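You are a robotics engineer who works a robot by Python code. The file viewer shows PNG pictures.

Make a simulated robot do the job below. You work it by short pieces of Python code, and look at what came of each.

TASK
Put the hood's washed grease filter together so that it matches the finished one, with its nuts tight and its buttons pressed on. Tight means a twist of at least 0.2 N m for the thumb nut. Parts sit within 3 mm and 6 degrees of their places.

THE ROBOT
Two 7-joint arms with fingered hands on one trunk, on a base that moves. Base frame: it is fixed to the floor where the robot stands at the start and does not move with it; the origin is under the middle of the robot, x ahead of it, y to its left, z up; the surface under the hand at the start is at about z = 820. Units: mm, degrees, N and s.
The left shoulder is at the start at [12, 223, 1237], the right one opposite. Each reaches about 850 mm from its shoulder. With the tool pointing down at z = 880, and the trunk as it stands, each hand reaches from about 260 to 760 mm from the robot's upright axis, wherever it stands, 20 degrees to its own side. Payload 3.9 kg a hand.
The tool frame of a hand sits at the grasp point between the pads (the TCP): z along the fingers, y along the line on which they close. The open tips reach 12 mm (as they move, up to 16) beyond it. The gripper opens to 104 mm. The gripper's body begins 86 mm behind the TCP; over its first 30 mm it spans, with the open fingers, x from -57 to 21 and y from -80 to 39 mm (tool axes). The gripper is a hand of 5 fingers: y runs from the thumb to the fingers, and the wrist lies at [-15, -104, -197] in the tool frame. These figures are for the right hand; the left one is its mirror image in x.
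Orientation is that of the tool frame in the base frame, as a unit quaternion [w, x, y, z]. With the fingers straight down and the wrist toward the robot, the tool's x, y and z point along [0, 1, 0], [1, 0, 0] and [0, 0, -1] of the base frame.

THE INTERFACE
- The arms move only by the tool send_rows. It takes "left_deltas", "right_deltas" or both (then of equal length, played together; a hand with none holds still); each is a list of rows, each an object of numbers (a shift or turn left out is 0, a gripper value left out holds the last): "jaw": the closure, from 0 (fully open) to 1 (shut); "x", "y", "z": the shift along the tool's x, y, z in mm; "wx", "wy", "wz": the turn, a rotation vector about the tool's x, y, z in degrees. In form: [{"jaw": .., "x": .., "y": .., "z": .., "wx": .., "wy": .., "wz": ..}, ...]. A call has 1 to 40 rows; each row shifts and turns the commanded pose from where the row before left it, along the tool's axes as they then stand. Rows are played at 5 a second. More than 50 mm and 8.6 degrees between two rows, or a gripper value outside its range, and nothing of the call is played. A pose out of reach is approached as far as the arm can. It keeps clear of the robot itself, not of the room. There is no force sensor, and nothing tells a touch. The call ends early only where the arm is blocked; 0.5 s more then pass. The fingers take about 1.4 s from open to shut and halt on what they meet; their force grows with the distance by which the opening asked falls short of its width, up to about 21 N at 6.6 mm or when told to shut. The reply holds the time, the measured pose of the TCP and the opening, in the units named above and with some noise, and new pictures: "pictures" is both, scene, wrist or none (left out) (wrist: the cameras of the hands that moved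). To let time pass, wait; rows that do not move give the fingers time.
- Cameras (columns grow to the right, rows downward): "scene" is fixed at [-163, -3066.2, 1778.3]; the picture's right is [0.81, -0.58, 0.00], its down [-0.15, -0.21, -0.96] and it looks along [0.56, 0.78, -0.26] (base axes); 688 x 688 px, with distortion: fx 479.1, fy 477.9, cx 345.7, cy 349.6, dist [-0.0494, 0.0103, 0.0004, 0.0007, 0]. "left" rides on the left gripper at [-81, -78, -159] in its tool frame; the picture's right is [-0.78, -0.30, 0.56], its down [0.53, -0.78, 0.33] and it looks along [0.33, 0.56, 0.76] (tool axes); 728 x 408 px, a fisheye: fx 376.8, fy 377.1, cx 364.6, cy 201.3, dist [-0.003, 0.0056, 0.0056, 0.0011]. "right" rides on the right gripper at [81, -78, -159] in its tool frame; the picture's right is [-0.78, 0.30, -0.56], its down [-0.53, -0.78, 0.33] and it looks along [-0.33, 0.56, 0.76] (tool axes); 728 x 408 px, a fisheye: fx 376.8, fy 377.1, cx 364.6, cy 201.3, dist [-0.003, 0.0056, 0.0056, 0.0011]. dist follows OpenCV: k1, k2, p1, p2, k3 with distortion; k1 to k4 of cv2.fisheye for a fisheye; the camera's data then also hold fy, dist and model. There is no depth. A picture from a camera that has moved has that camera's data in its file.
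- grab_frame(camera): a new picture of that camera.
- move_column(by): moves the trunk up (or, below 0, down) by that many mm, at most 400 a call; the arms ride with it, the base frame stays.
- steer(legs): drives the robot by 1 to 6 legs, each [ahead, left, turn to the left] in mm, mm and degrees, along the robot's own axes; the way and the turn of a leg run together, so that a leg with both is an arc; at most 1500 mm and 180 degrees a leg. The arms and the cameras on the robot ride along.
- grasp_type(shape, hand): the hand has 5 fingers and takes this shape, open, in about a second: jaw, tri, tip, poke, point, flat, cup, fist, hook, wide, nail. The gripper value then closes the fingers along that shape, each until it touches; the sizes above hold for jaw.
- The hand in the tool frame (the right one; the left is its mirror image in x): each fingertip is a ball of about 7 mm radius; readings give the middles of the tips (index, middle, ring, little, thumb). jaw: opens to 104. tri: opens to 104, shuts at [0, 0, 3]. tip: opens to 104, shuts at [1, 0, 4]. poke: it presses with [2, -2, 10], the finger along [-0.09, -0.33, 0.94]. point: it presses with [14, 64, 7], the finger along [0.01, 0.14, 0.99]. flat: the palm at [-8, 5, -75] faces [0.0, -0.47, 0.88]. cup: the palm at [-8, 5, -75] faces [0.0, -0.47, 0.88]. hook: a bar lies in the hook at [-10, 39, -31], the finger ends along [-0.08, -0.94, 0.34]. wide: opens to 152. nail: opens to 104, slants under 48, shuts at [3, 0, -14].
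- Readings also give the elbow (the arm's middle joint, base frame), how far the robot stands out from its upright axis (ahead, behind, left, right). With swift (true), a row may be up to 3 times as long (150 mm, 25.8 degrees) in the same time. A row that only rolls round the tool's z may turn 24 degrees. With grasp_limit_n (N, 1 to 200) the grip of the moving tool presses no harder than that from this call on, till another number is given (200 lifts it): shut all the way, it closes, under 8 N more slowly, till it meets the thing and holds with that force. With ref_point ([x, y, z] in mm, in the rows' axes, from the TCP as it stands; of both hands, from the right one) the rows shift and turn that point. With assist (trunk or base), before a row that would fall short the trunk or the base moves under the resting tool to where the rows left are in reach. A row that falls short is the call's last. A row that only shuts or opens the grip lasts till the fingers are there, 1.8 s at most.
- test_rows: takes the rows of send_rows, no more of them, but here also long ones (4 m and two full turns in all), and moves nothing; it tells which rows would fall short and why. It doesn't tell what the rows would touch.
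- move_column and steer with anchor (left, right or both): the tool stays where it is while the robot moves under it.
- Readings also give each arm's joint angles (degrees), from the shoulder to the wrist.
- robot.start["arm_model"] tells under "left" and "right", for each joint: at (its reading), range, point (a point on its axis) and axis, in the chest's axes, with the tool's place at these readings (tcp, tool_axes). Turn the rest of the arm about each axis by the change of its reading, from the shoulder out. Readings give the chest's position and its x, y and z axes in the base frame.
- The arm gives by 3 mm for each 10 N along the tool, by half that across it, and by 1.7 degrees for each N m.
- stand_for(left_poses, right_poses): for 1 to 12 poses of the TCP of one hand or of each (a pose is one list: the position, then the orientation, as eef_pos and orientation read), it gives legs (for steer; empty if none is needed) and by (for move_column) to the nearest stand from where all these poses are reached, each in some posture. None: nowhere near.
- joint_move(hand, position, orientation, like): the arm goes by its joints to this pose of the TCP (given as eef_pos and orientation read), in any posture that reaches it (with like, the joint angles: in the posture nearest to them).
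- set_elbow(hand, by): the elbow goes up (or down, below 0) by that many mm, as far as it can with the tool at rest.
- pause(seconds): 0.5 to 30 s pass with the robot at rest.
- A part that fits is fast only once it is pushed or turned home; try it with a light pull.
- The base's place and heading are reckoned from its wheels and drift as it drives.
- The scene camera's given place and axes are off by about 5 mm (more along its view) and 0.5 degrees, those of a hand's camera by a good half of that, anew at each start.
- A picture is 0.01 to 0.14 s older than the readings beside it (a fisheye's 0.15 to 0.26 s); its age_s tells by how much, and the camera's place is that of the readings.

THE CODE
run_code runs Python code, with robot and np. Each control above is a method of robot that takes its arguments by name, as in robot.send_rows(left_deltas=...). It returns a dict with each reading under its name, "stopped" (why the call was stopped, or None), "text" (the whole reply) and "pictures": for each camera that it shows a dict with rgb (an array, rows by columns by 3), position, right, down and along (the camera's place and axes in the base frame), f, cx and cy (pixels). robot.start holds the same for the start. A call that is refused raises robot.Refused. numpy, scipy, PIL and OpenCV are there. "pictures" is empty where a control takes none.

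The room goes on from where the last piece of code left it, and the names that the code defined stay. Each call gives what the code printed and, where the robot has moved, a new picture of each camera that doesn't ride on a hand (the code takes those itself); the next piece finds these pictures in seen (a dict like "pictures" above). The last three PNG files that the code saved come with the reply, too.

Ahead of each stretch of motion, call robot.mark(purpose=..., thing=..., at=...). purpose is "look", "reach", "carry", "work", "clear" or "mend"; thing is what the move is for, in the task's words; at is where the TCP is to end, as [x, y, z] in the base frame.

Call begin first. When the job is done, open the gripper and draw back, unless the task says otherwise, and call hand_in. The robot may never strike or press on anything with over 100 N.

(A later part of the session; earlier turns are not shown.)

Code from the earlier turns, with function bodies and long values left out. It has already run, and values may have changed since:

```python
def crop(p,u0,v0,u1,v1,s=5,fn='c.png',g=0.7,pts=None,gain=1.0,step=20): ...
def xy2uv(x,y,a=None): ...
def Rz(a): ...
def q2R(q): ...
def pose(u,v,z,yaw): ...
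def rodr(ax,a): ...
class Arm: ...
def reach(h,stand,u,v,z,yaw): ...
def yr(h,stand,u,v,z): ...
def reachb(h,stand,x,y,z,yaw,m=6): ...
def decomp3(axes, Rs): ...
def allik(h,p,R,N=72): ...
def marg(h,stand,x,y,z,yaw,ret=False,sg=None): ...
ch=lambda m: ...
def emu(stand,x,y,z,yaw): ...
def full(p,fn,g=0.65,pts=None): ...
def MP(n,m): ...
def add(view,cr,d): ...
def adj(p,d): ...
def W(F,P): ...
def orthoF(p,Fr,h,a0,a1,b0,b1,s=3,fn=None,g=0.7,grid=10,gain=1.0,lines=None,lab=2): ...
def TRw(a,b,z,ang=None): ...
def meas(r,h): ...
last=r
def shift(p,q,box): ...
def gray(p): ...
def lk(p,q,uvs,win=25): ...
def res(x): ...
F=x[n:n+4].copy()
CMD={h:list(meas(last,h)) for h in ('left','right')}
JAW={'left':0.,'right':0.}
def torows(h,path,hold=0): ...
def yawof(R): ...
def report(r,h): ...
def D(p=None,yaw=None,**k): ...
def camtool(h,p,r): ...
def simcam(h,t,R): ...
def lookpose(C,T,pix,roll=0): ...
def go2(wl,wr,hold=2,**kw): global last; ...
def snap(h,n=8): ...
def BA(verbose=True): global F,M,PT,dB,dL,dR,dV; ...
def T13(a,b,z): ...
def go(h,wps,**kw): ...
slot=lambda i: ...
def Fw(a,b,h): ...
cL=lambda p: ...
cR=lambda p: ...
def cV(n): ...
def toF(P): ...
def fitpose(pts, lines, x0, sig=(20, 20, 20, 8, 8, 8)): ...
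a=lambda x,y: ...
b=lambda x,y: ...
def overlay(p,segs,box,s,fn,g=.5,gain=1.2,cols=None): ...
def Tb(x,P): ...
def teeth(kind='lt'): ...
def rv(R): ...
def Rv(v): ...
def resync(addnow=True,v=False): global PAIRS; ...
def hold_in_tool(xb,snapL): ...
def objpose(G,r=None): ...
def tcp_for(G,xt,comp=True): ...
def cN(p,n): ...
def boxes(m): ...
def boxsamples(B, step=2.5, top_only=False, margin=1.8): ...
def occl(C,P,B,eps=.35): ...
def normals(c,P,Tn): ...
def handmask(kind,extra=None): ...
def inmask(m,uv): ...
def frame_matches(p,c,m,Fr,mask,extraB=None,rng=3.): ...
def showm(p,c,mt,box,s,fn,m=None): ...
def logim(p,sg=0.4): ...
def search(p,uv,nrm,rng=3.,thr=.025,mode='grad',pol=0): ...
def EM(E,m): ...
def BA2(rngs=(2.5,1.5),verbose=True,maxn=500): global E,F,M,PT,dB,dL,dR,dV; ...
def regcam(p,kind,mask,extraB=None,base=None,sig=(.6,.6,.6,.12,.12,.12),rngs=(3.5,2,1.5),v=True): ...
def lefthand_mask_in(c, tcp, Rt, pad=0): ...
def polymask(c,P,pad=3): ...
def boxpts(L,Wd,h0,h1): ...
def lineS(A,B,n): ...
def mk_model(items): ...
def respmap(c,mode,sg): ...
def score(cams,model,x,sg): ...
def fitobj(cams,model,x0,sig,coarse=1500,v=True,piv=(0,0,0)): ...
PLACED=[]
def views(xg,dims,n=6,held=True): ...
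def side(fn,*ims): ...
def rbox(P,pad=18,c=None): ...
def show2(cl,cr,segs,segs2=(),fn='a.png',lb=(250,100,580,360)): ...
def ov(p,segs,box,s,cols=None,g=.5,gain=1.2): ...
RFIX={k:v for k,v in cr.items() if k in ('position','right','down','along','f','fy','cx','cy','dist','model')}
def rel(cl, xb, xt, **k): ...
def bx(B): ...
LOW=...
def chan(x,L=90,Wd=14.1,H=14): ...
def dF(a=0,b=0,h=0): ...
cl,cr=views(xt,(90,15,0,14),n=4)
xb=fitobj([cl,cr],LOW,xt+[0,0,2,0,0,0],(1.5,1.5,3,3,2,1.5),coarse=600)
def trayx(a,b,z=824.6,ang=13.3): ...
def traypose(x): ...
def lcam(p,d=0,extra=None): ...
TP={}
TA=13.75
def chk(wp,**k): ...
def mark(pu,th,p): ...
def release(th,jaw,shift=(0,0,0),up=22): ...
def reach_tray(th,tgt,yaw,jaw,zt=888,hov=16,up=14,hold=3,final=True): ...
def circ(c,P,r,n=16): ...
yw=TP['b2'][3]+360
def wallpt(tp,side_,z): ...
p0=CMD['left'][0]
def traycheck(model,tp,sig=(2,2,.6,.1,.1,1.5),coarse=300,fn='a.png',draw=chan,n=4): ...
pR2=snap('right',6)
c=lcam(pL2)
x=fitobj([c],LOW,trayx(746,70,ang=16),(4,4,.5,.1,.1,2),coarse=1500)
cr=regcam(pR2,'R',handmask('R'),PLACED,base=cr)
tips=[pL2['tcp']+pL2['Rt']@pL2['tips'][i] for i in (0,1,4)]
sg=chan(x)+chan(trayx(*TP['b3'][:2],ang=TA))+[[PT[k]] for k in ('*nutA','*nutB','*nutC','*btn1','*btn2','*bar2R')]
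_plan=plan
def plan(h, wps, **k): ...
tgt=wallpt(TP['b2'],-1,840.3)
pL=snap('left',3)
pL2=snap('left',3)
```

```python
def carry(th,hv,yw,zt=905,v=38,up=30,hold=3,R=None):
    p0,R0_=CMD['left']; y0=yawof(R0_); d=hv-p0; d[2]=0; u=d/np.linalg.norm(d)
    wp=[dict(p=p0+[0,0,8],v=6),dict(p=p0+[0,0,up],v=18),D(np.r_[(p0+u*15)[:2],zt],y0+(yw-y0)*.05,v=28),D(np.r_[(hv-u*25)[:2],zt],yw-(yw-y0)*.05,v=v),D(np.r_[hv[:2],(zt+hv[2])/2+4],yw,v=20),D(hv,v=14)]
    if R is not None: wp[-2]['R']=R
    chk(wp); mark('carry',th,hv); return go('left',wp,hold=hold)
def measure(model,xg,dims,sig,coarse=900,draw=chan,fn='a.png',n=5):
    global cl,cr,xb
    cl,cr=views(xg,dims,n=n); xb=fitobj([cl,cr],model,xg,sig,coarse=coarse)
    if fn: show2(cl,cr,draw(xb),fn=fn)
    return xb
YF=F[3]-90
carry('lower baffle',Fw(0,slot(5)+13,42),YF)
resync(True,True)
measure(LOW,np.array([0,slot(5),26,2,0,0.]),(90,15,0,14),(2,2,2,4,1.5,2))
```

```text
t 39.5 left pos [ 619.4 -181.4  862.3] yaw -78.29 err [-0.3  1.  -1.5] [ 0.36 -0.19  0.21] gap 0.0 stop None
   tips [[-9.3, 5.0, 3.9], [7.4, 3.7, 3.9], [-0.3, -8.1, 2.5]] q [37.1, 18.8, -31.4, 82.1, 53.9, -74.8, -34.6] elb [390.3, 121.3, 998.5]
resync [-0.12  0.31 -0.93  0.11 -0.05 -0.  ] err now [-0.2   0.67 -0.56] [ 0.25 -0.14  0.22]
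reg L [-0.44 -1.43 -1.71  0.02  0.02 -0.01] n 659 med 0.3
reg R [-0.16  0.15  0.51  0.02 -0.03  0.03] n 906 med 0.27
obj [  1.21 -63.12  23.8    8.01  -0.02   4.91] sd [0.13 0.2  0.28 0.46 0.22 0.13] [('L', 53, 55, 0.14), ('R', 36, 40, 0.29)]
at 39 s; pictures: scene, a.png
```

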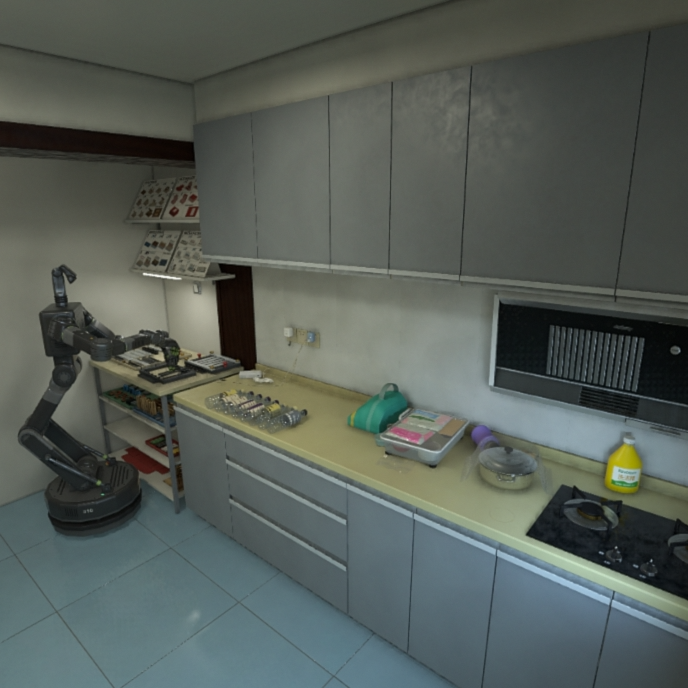

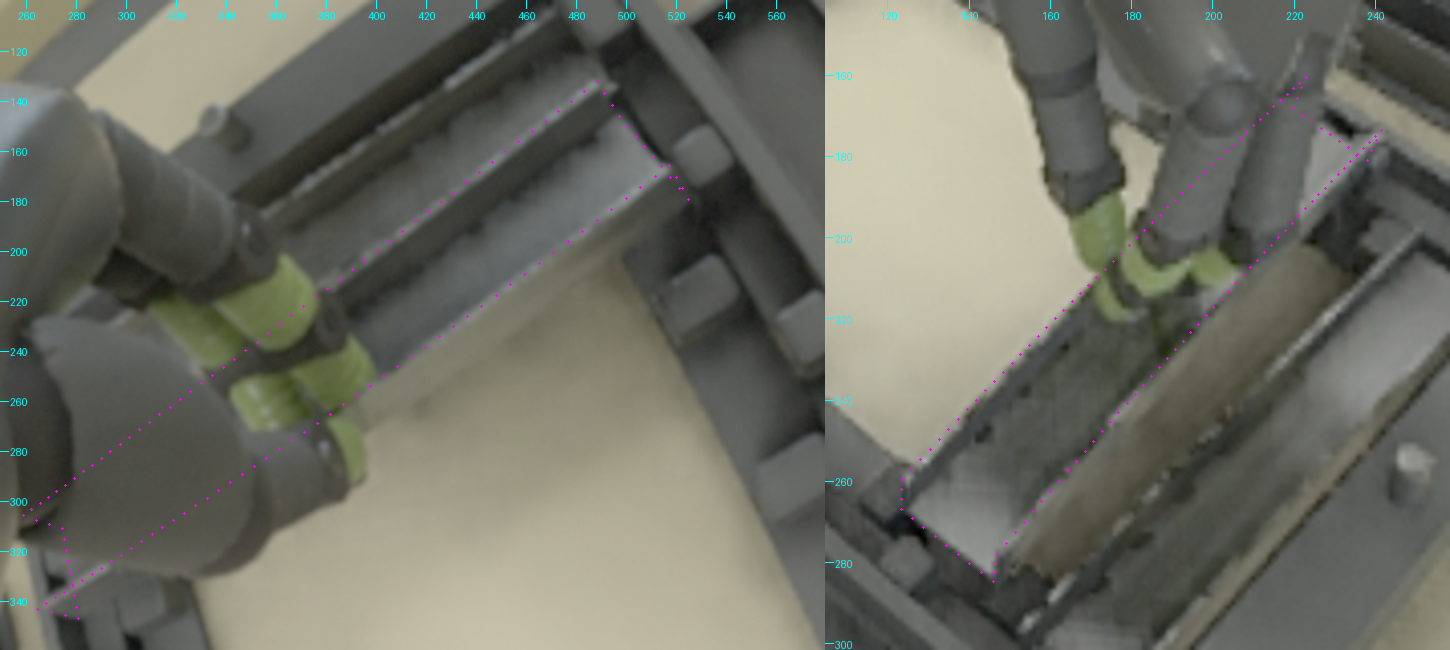

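```python
xt=np.array([0,slot(5),24.5,1.5,0,0.])
go('left',[rel(cl,xb,xt,w=3,v=4)],blend=0.5,hold=4)
measure(LOW,xt,(90,15,0,14),(1.5,1.5,1.5,3,1.5,2),coarse=500)
```

```text
t 41.1 left pos [ 619.1 -182.   862.6] yaw -83.60 err [-0.5  0.6  0.4] [ 0.32 -0.27 -0.14] gap 0.0 stop None
   tips [[-9.3, 5.0, 3.9], [7.4, 3.7, 3.9], [-0.3, -8.1, 2.5]] q [35.2, 19.7, -28.6, 80.9, 61.4, -71.7, -44.7] elb [387.5, 131.9, 992.5]
reg L [-0.45  0.18 -0.16 -0.07  0.02  0.02] n 648 med 0.28
reg R [-0.16  0.1   0.51  0.02 -0.03  0.04] n 908 med 0.26
obj [  1.25 -65.02  24.5    1.64  -0.46   0.02] sd [0.13 0.19 0.19 0.43 0.16 0.1 ] [('L', 54, 56, 0.14), ('R', 48, 49, 0.35)]
at 41 s; pictures: scene, a.png
```

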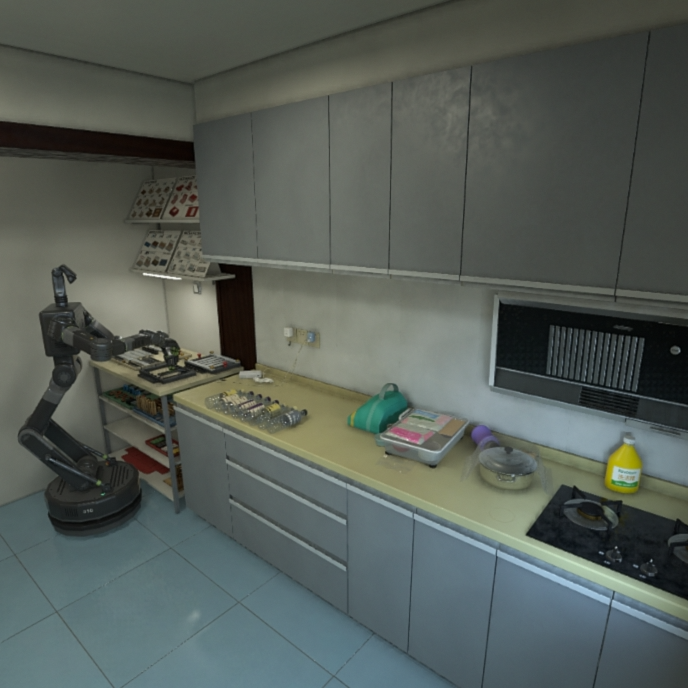

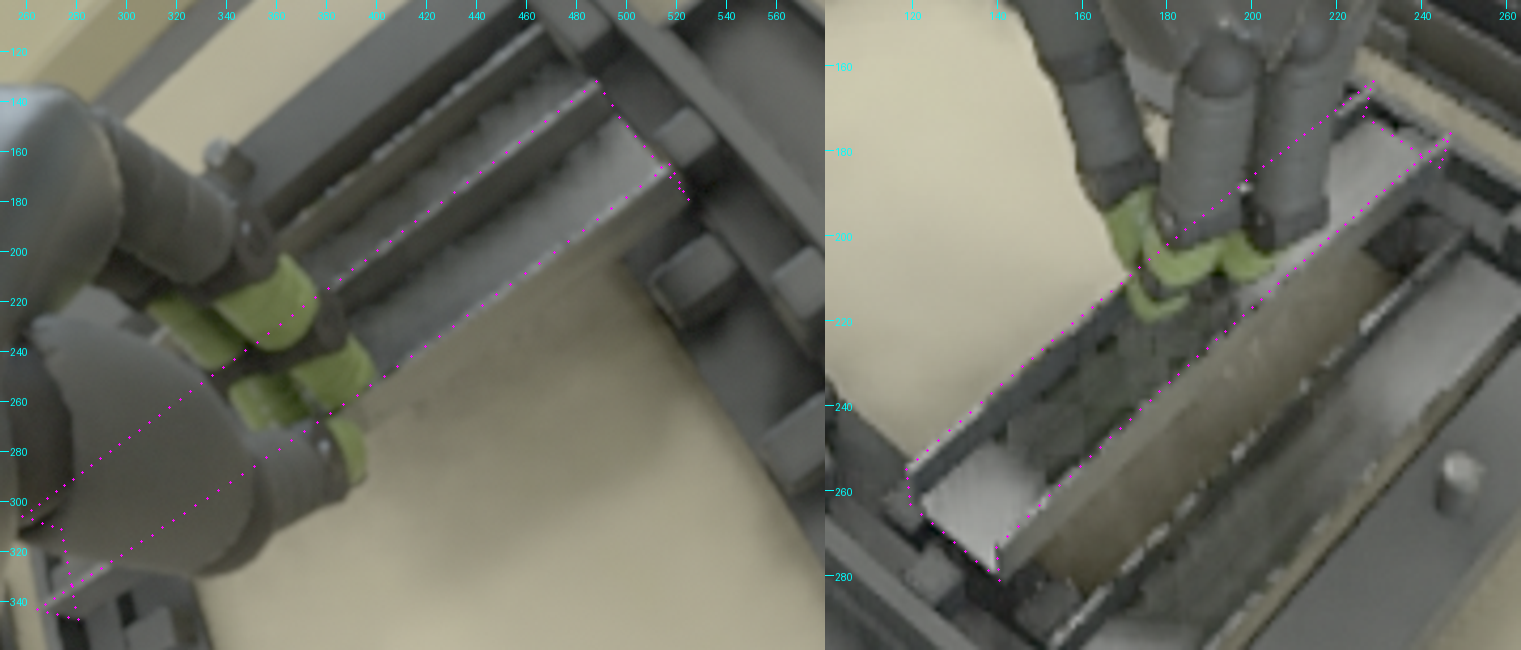

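```python
def seat(i_b,h_seat,h_mid,a=-0.5,roll=0.5,hold=4):
    w1=rel(cl,xb,np.array([a,i_b,xb[2]-.5,roll,0,0.]),v=3,w=2); w2=rel(cl,xb,np.array([a,i_b,h_mid,roll,0,0.]),v=6); w3=rel(cl,xb,np.array([a,i_b,h_seat,0,0,0.]),v=5)
    return go('left',[w1,w2,w3],blend=0.4,hold=hold)
seat(slot(5),3.0,12)
measure(LOW,np.array([-.5,slot(5),4,0,0,0.]),(90,15,0,14),(1.5,1.5,3,3,2.5,1.5),coarse=600)
```

```text
t 43.2 left pos [ 617.2 -183.3  841. ] yaw -83.57 err [-0.8 -0.1  0.7] [ 0.28 -0.15 -0.14] gap 0.0 stop None
   tips [[-9.3, 5.0, 3.9], [10.1, 2.6, 2.5], [-0.2, -9.5, 3.2]] q [33.3, 19.2, -28.1, 78.4, 62.9, -68.8, -48.3] elb [375.4, 129.0, 987.6]
reg L [-1.56 -0.22 -0.15  0.03 -0.07  0.13] n 583 med 0.27
reg R [-0.19 -0.03  0.42  0.01 -0.04  0.05] n 872 med 0.24
obj [  0.29 -66.08   6.52  -8.7    0.91   0.26] sd [0.13 0.22 0.18 0.54 0.16 0.1 ] [('L', 54, 55, 0.17), ('R', 41, 44, 0.24)]
at 43 s; pictures: scene, a.png
```

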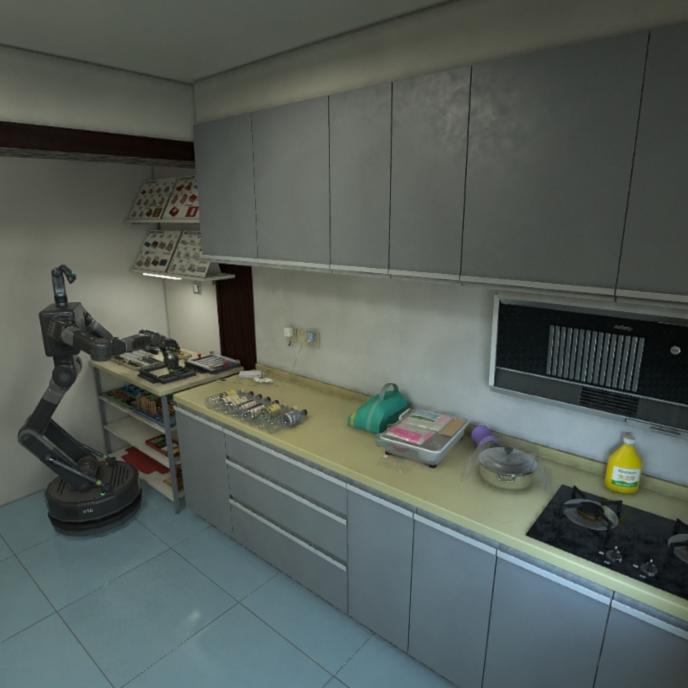

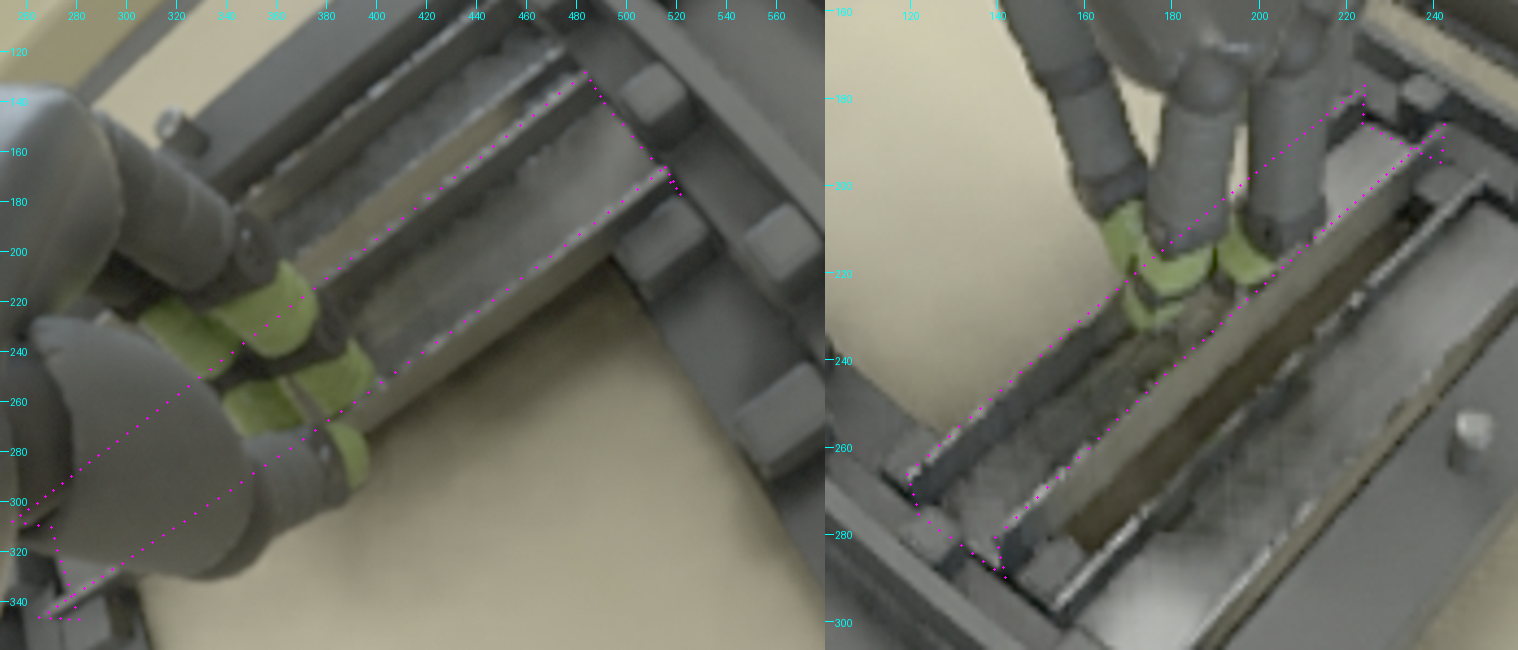

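```python
p0,R0_=CMD['left']; mark('mend','lower baffle',p0+dF(0,1.5,0))
go('left',[dict(p=p0+dF(-.3,1.6,0.3),v=1.5)],blend=0,hold=4)
measure(LOW,np.array([-.5,slot(5),4,-3,0,0.]),(90,15,0,14),(1.5,1.5,2,5,1.5,1),coarse=600)
```

```text
t 44.5 left pos [ 617.4 -181.8  841.4] yaw -83.57 err [-0.  -0.1  0.8] [ 0.28 -0.15 -0.14] gap 0.0 stop None
   tips [[-9.3, 5.0, 3.9], [10.0, 3.1, 4.6], [-0.2, -8.3, 2.6]] q [33.2, 19.4, -28.0, 78.7, 62.9, -68.8, -48.3] elb [377.5, 126.9, 987.3]
reg L [-0.98 -0.63 -1.17 -0.07 -0.03  0.09] n 596 med 0.29
reg R [ 0.05  0.15  0.32  0.01 -0.03  0.04] n 871 med 0.25
obj [  0.47 -64.89   4.24  -2.84  -0.53   0.2 ] sd [0.13 0.2  0.18 0.49 0.16 0.1 ] [('L', 54, 54, 0.2), ('R', 41, 47, 0.21)]
at 45 s; pictures: scene, a.png
```

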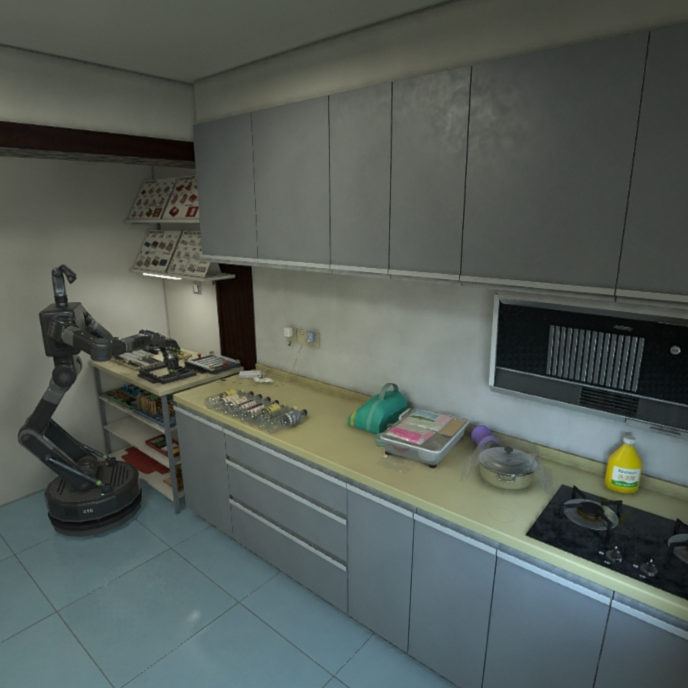

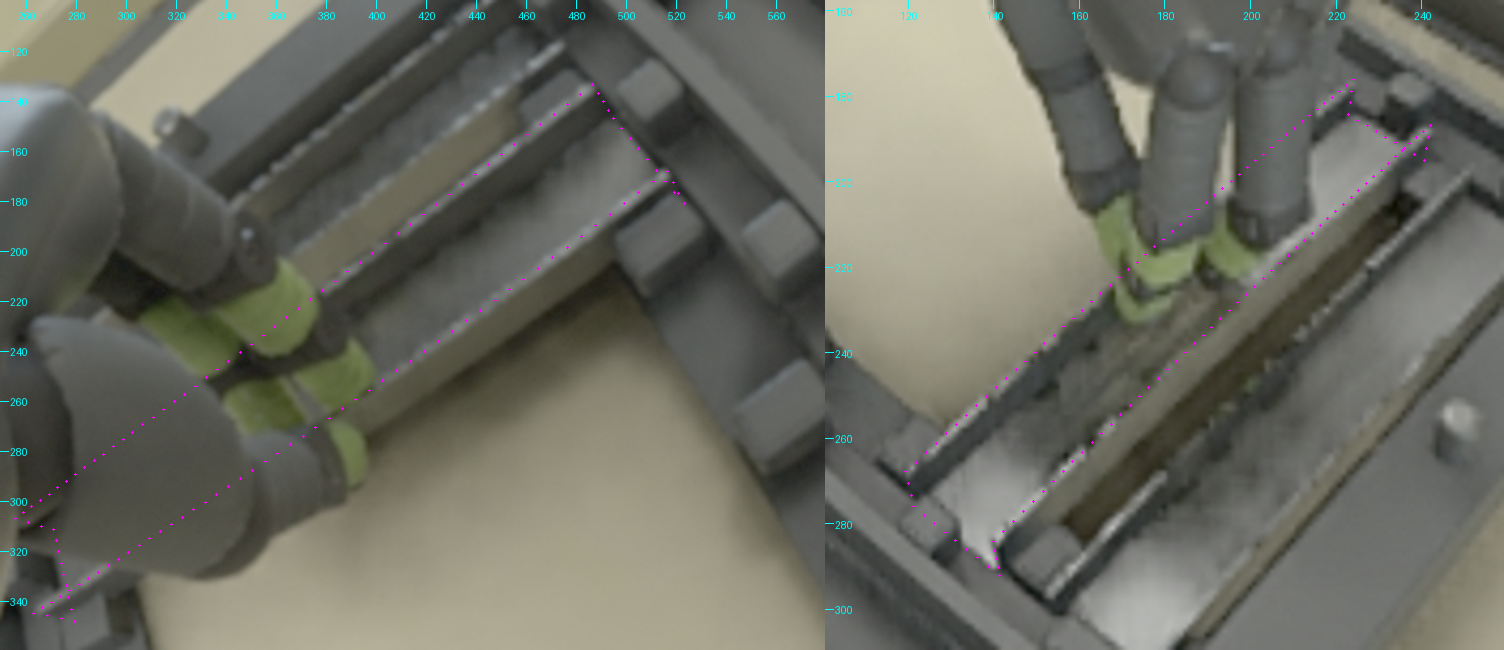

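```python
def reach_hover(th,tgt,yaw,jaw=None,zt=900,hov=19,up=20,v=40,hold=4,R=None):
    p0,R0_=CMD['left']; y0=yawof(R0_); d=tgt-p0; d[2]=0; u=d/np.linalg.norm(d); hv=tgt+[0,0,hov]
    dy=(yaw-y0+180)%360-180; j={} if jaw is None else {'jaw':jaw}
    wp=[dict(p=p0+[0,0,up],v=11),D(np.r_[(p0+u*15)[:2],zt],y0+dy*.05,v=28),D(np.r_[(tgt-u*25)[:2],zt],yaw-dy*.05,v=v,**j),D(np.r_[hv[:2],(zt+hv[2])/2+4],yaw,v=20),D(hv,v=12)]
    if R is not None: wp[-2]['R']=R
    chk(wp); mark('reach',th,tgt); return go('left',wp,hold=hold)
def rcheck(items,fn='b.png',box=(0,90,320,370),s=2.6):
    pR=snap('right',5); c=dict(RFIX); c['rgb']=pR['rgb']; c=regcam(pR,'R',handmask('R'),PLACED,base=c,v=False); c['omask']=handmask('R'); sg=[]
    for model,x0,draw in items:
        x=fitobj([c],model,x0,(1,.7,2,3,1.5,.4),coarse=0); sg+=draw(x)
    if fn: ov(c,sg,box,s).save(fn)
    return c
PLACED.append([[-90,slot(5)-15,0],[90,slot(5)+15,17]])
release('lower baffle',0.88)
tgt=wallpt(TP['b3'],1,840.3)
reach_hover('lower baffle',tgt,TA)
resync(True,True)
TP['b3']=traycheck(LOW,TP['b3'],coarse=0)
c=rcheck([(LOW,[0,slot(i),3,0,0,0],chan) for i in (6,5)])
```

```text
t 51.5 left pos [622.9 207.6 860.1] yaw 13.81 err [-1.8  0.7  0.8] [-0.05 -0.25  0.06] gap 10.2 stop None
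   tips [[-9.1, 13.1, 3.9], [8.8, 13.1, 3.9], [-0.7, -15.9, 3.2]] q [-1.5, 36.4, 11.8, 107.0, 19.7, -76.2, 30.2] elb [236.0, 272.2, 975.5]
resync [-0.46  0.21  0.29  0.02 -0.02  0.06] err now [-1.37  0.53  0.51] [-0.07 -0.23  0.  ]
obj [ 68.39 327.72   2.42   0.02   0.    92.08] sd [0.17 0.15 0.49 0.1  0.1  0.08] [('L', 80, 84, 0.14)]
tray [ 641.5    58.15  824.21 -346.43] tcp [654.   58.7]
obj [   2.08 -110.34    3.19   -4.09    0.44    0.45] sd [0.65 0.51 1.19 0.95 0.75 0.29] [('R', 88, 88, 0.17)]
obj [  0.75 -65.88   3.67  -2.08   0.14   0.09] sd [0.62 0.56 1.04 0.79 0.66 0.32] [('R', 86, 88, 0.12)]
at 52 s; pictures: scene, a.png, b.png
```

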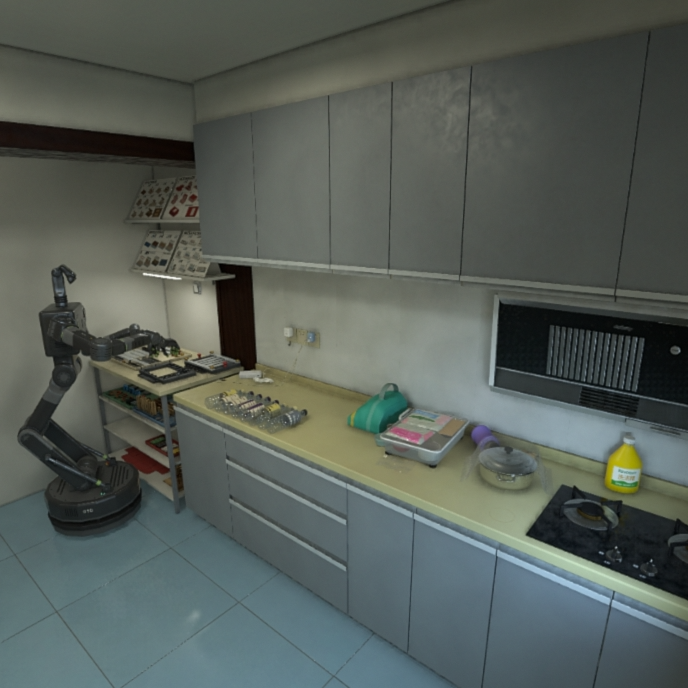

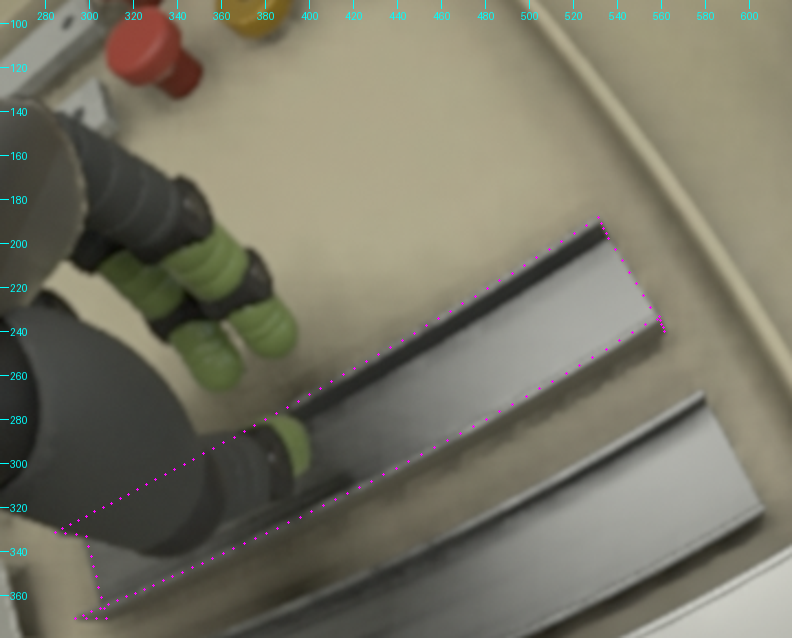

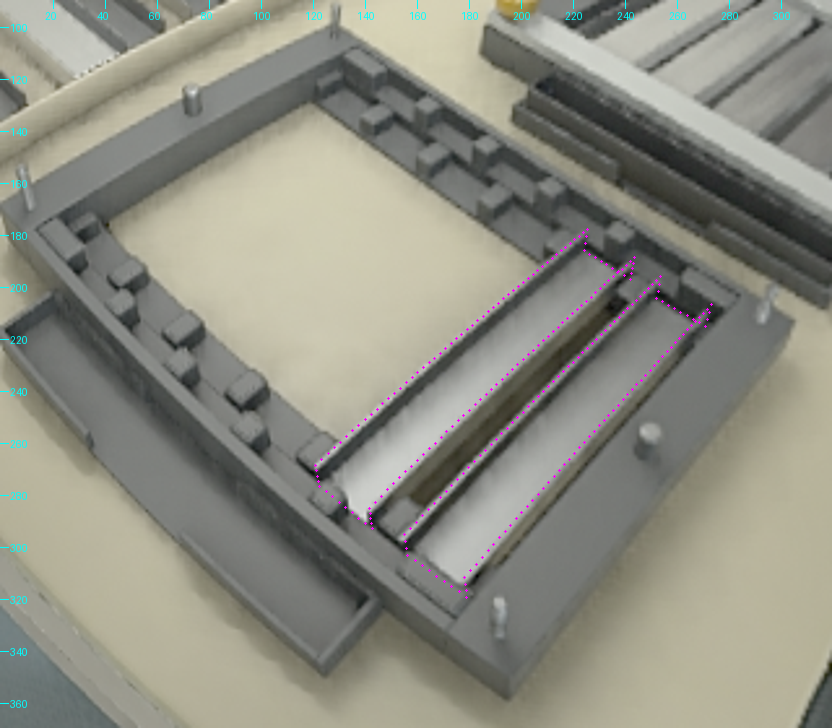

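```python
def errnow(): return meas(last,'left')[0]-CMD['left'][0]
def pick(tgt,lim=8,yaw=None,v=7,jaw=1.0):
    e=errnow(); e[2]=0; t=tgt-e; z0=CMD['left'][0][2]
    k={} if yaw is None else {'R':Rz(yaw-yawof(meas(last,'left')[1]))@CMD['left'][1]}
    go('left',[dict(p=np.r_[t[:2],z0-1],v=4,**k),dict(p=t,v=v)],blend=.4,hold=1)
    if errnow()[2]>3.5: raise RuntimeError('blocked?')
    go('left',[D(jaw=jaw)],blend=0,grasp_limit_n=lim)
pick(wallpt(TP['b3'],1,840.3)+Rz(TA)@[.7,0,0])
carry('lower baffle',Fw(0,slot(1)-15,43),YF,hold=4)
resync(True,True)
measure(LOW,np.array([0,slot(1),26,0,0,0.]),(90,15,0,14),(2,2,2,5,1.5,2.5),coarse=1200)
```

```text
t 52.8 left pos [627.3 207.3 840.3] yaw 13.81 err [0.3 0.1 0. ] [-0.07 -0.23  0.  ] gap 10.3 stop None
   tips [[-9.1, 13.1, 3.9], [8.8, 13.1, 3.9], [-0.7, -15.9, 3.2]] q [-1.7, 35.3, 10.9, 104.3, 18.5, -73.0, 29.9] elb [233.7, 266.1, 971.3]
t 53.8 left pos [627.1 207.5 840. ] yaw 13.81 err [ 0.1  0.3 -0.3] [-0.07 -0.23  0.  ] gap 0.5 stop None
   tips [[-8.9, 5.0, 4.4], [8.9, 5.6, 3.6], [-0.1, -7.6, 2.5]] q [-1.8, 35.3, 10.9, 104.3, 18.5, -73.0, 29.9] elb [233.7, 266.1, 971.3]
t 58.8 left pos [590.2 -38.9 864.9] yaw -78.52 err [-0.1 -1.1  0.1] [ 0.23  0.02 -0.01] gap 0.0 stop None
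   tips [[-8.4, 4.0, 3.8], [8.8, 6.1, 4.3], [0.1, -8.3, 3.0]] q [22.9, 36.2, -19.2, 96.8, 66.0, -77.6, -41.4] elb [336.7, 231.0, 997.6]
resync [-0.03 -0.26  0.02  0.01  0.01  0.01] err now [-0.1  -0.86  0.09] [ 0.21  0.01 -0.02]
reg L [-0.26 -0.48  0.7  -0.16  0.03  0.05] n 804 med 0.3
reg R [-0.29 -0.24  0.82 -0.   -0.04  0.04] n 1234 med 0.28
obj [  1.58 109.02  28.02   0.66   2.58  -5.46] sd [0.12 0.26 0.22 0.77 0.2  0.08] [('L', 73, 77, 0.21), ('R', 44, 45, 0.28)]
at 59 s; pictures: scene, a.png
```

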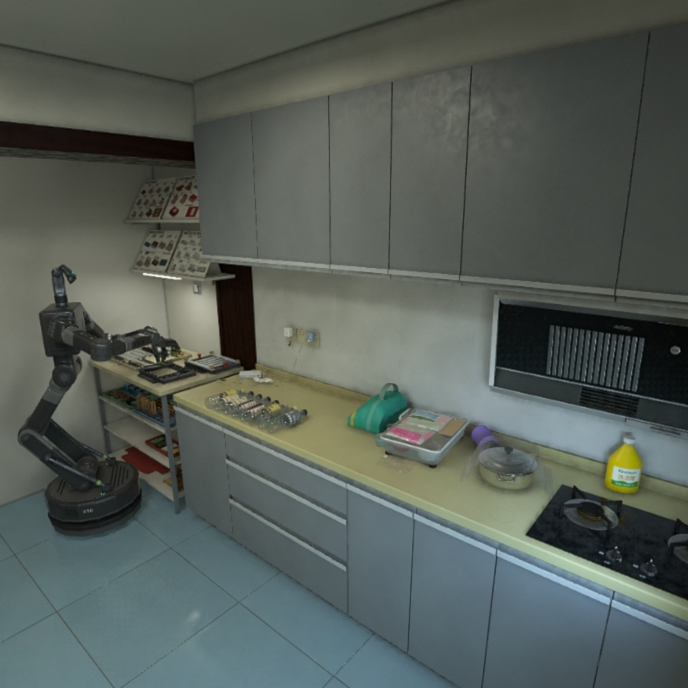

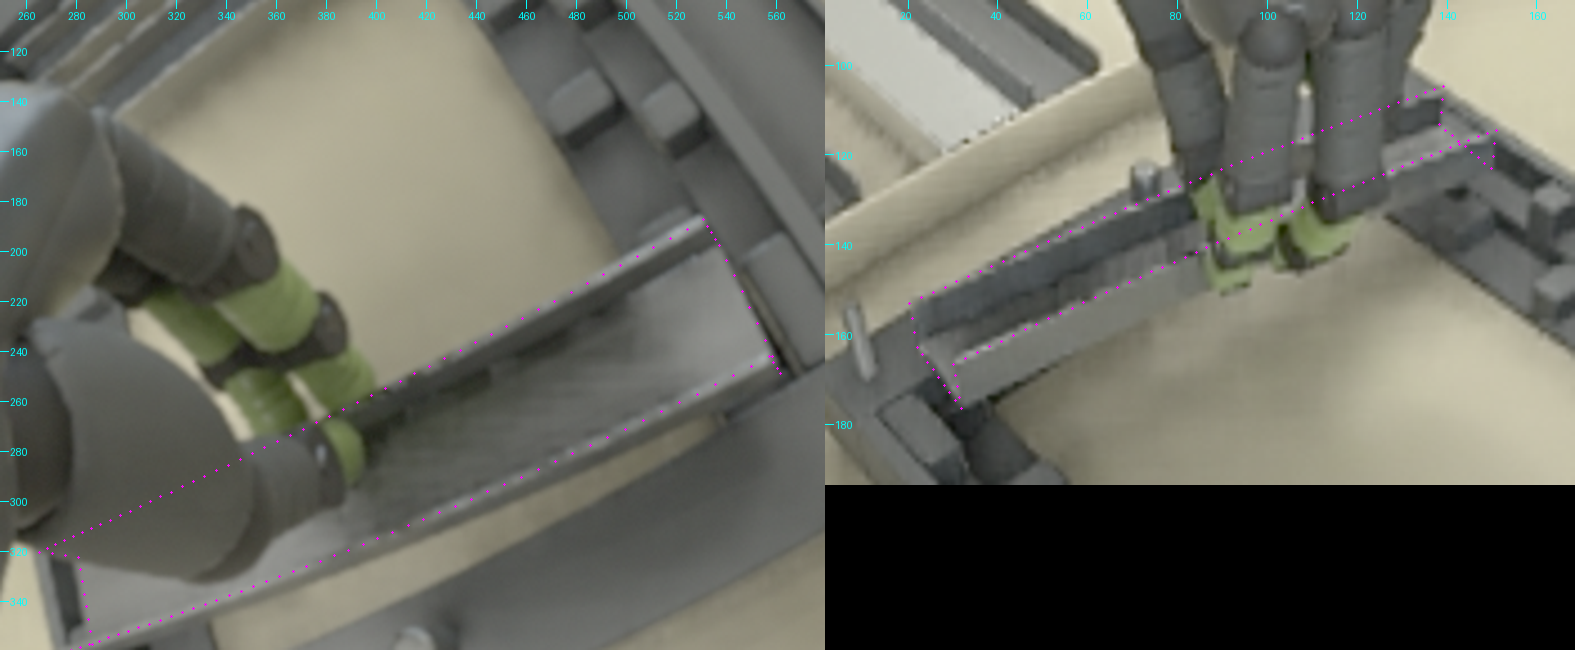

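```python
LB=(250,100,600,390)
def measure(model,xg,dims,sig,coarse=900,draw=chan,fn='a.png',n=5):
    global cl,cr,xb
    cl,cr=views(xg,dims,n=n); xb=fitobj([cl,cr],model,xg,sig,coarse=coarse)
    if fn: show2(cl,cr,draw(xb),fn=fn,lb=LB)
    return xb
def align_seat(model,dims,b,hh,hs,hm,draw=chan,a=-0.4):
    for it in range(3):
        if abs(xb[5])<0.7 and abs(xb[1]-b)<1.6 and abs(xb[0]-a)<2.6 and abs(xb[3])<3 and abs(xb[4])<1.2: break
        xt=np.array([a,b,hh,0,0,0.]); go('left',[rel(cl,xb,xt,w=3,v=4)],blend=0.5,hold=4)
        measure(model,xt,dims,(1.5,1.5,1.5,3,1.5,2),coarse=500,fn=None)
    else: raise RuntimeError('not aligned')
    seat(b,hs,hm,a=a,roll=0)
    measure(model,np.array([a,b,hs+1,0,0,0.]),dims,(1.5,1.5,3,4,2.5,1.5),coarse=700,draw=draw)
align_seat(LOW,(90,15,0,14),slot(1)+.3,24.5,3.0,12)
```

```text
t 60.5 left pos [588.6 -36.9 860.5] yaw -72.89 err [-0.4  0.3 -0.9] [-0.19 -0.04  0.17] gap 0.0 stop None
   tips [[-8.4, 4.0, 3.8], [8.2, 6.1, 4.4], [0.1, -8.3, 3.0]] q [19.0, 36.5, -17.8, 100.9, 60.9, -73.3, -36.0] elb [322.9, 233.6, 990.5]
reg L [-1.22 -1.52 -0.09 -0.07 -0.05  0.02] n 882 med 0.34
reg R [-0.27 -0.3   0.75  0.01 -0.05  0.03] n 1243 med 0.28
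obj [ -0.17 109.87  23.7   -0.86  -1.15   0.57] sd [0.11 0.23 0.23 0.71 0.19 0.08] [('L', 72, 78, 0.16), ('R', 44, 45, 0.22)]
t 62.6 left pos [588.7 -36.8 842.7] yaw -73.79 err [-0.2  0.5  2.2] [ 0.09 -0.17 -0.16] gap 1.3 stop None
   tips [[-8.4, 4.0, 3.8], [7.9, 6.7, 3.4], [-0.3, -8.0, 2.0]] q [18.8, 35.7, -19.0, 97.9, 60.9, -72.2, -38.3] elb [321.2, 232.2, 987.2]
reg L [-0.01 -1.17 -0.88 -0.02 -0.09 -0.  ] n 714 med 0.32
reg R [-0.24 -0.28  0.74  0.   -0.04  0.04] n 1185 med 0.28
obj [ -0.6  110.11   3.83  -0.77   0.05   0.31] sd [0.13 0.23 0.25 0.7  0.22 0.08] [('L', 75, 78, 0.15), ('R', 41, 44, 0.3)]
at 63 s; pictures: scene, a.png
```

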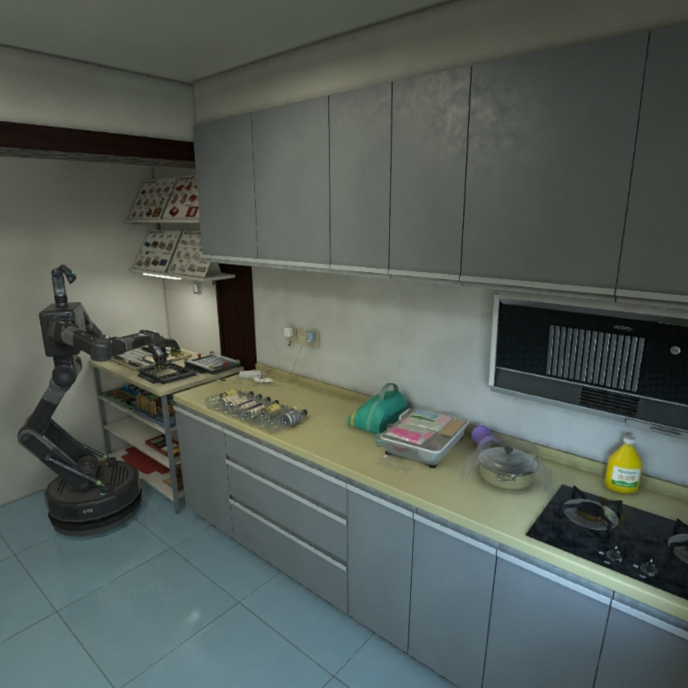

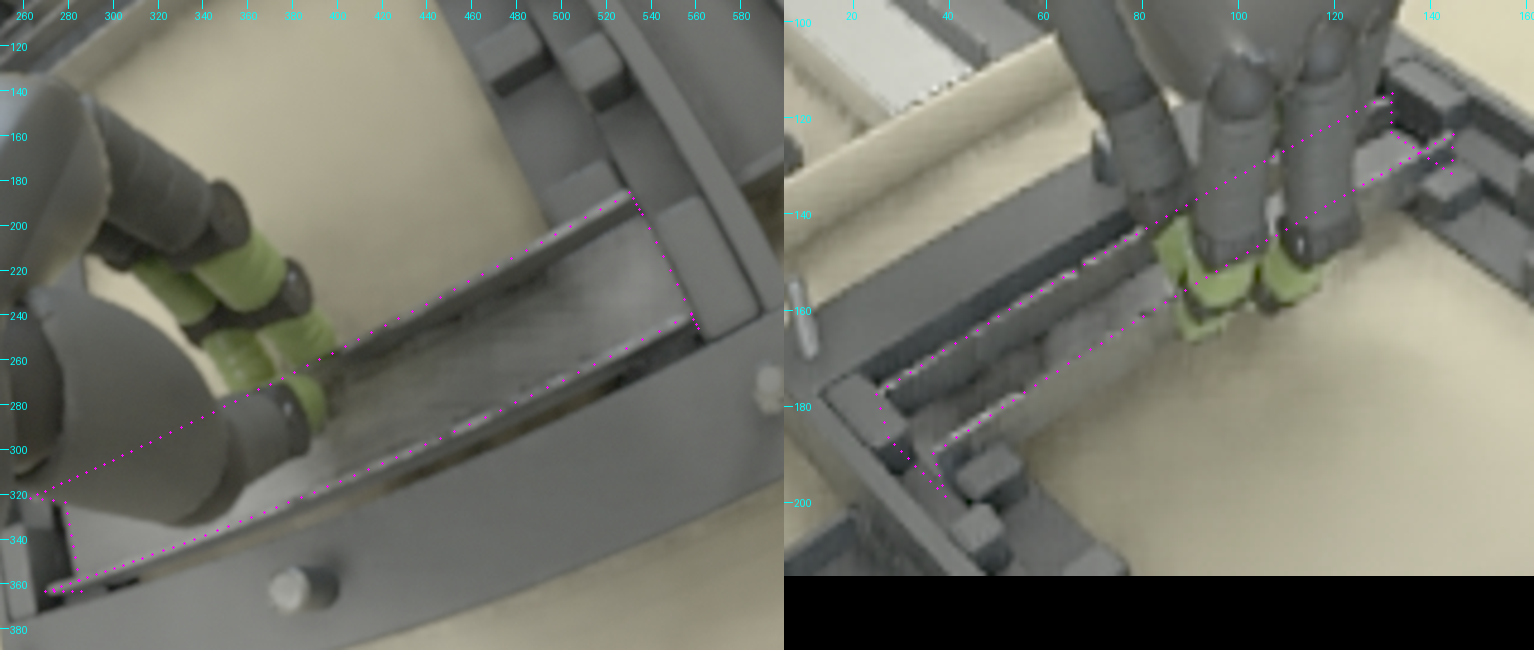

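```python
PLACED.append([[-90,slot(1)-15,0],[90,slot(1)+15,17]])
release('lower baffle',0.88)
def fetch_low(nm,sd,si,coarse=0,off=.7):
    tp=TP[nm]; yw=(tp[3]+360)%360
    reach_hover('lower baffle',wallpt(tp,sd,840.3),yw); resync()
    t=traycheck(LOW,tp,coarse=coarse,fn='b.png')
    if abs(t[0]-tp[0])>3.5 or abs(t[1]-tp[1])>4: raise RuntimeError('moved?')
    TP[nm]=t; pick(wallpt(t,sd,840.3)+Rz(TA)@[off,0,0],yaw=(t[3]+360)%360)
    carry('lower baffle',Fw(0,slot(si)-1-14*sd,42),YF,hold=4); resync()
    measure(LOW,np.array([0,slot(si),26,0,0,0.]),(90,15,0,14),(2,2,2,5,1.8,3),coarse=1500)
fetch_low('b4',1,2)
```

```text
t 68.9 left pos [577.7 195.5 858.6] yaw 13.49 err [-0.7 -0.2 -0.7] [-0.14 -0.18 -0.23] gap 13.2 stop None
   tips [[-9.2, 13.7, 4.2], [7.8, 12.7, 4.1], [0.3, -12.6, 3.0]] q [-9.8, 34.6, 14.8, 116.5, 18.6, -78.1, 32.6] elb [196.6, 275.6, 972.6]
obj [ 21.12 324.84   1.98   0.02   0.    91.99] sd [0.17 0.14 0.49 0.1  0.1  0.08] [('L', 80, 83, 0.14)]
tray [ 594.17   56.77  823.77 -346.52] tcp [607.2  57.4]
t 70.2 left pos [580.4 196.2 840.4] yaw 13.49 err [0.  0.6 0.1] [-0.27 -0.15 -0.25] gap 13.2 stop None
   tips [[-9.2, 13.7, 4.2], [7.8, 12.7, 4.1], [0.3, -12.6, 3.0]] q [-10.3, 33.5, 13.8, 113.9, 17.3, -74.8, 32.3] elb [188.7, 274.9, 966.9]
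t 71.4 left pos [580.4 196.4 840.4] yaw 13.49 err [0.  0.8 0.1] [-0.2  -0.06 -0.25] gap 1.2 stop None
   tips [[-8.8, 5.7, 2.9], [8.6, 4.6, 3.6], [0.0, -7.8, 2.3]] q [-10.3, 33.5, 13.8, 113.9, 17.3, -74.8, 32.3] elb [188.7, 274.9, 966.9]
t 76.3 left pos [599.8 -81.4 865. ] yaw -78.64 err [ 0.7 -0.6  1.2] [-0.23 -0.02 -0.13] gap 0.4 stop None
   tips [[-8.7, 5.9, 3.1], [8.2, 5.4, 4.5], [-1.5, -8.1, 0.9]] q [28.1, 32.3, -24.7, 93.4, 63.3, -76.1, -38.4] elb [357.7, 204.2, 997.5]
reg L [-1.45 -0.9  -0.66 -0.03 -0.09 -0.03] n 845 med 0.29
reg R [-0.1  -0.22  0.61 -0.01 -0.06  0.05] n 1166 med 0.26
obj [ 0.15 65.56 27.48  0.89 -1.85  4.73] sd [0.13 0.26 0.47 0.58 0.39 0.17] [('L', 78, 86, 0.21), ('R', 35, 39, 0.3)]
at 76 s; pictures: scene, b.png, a.png
```

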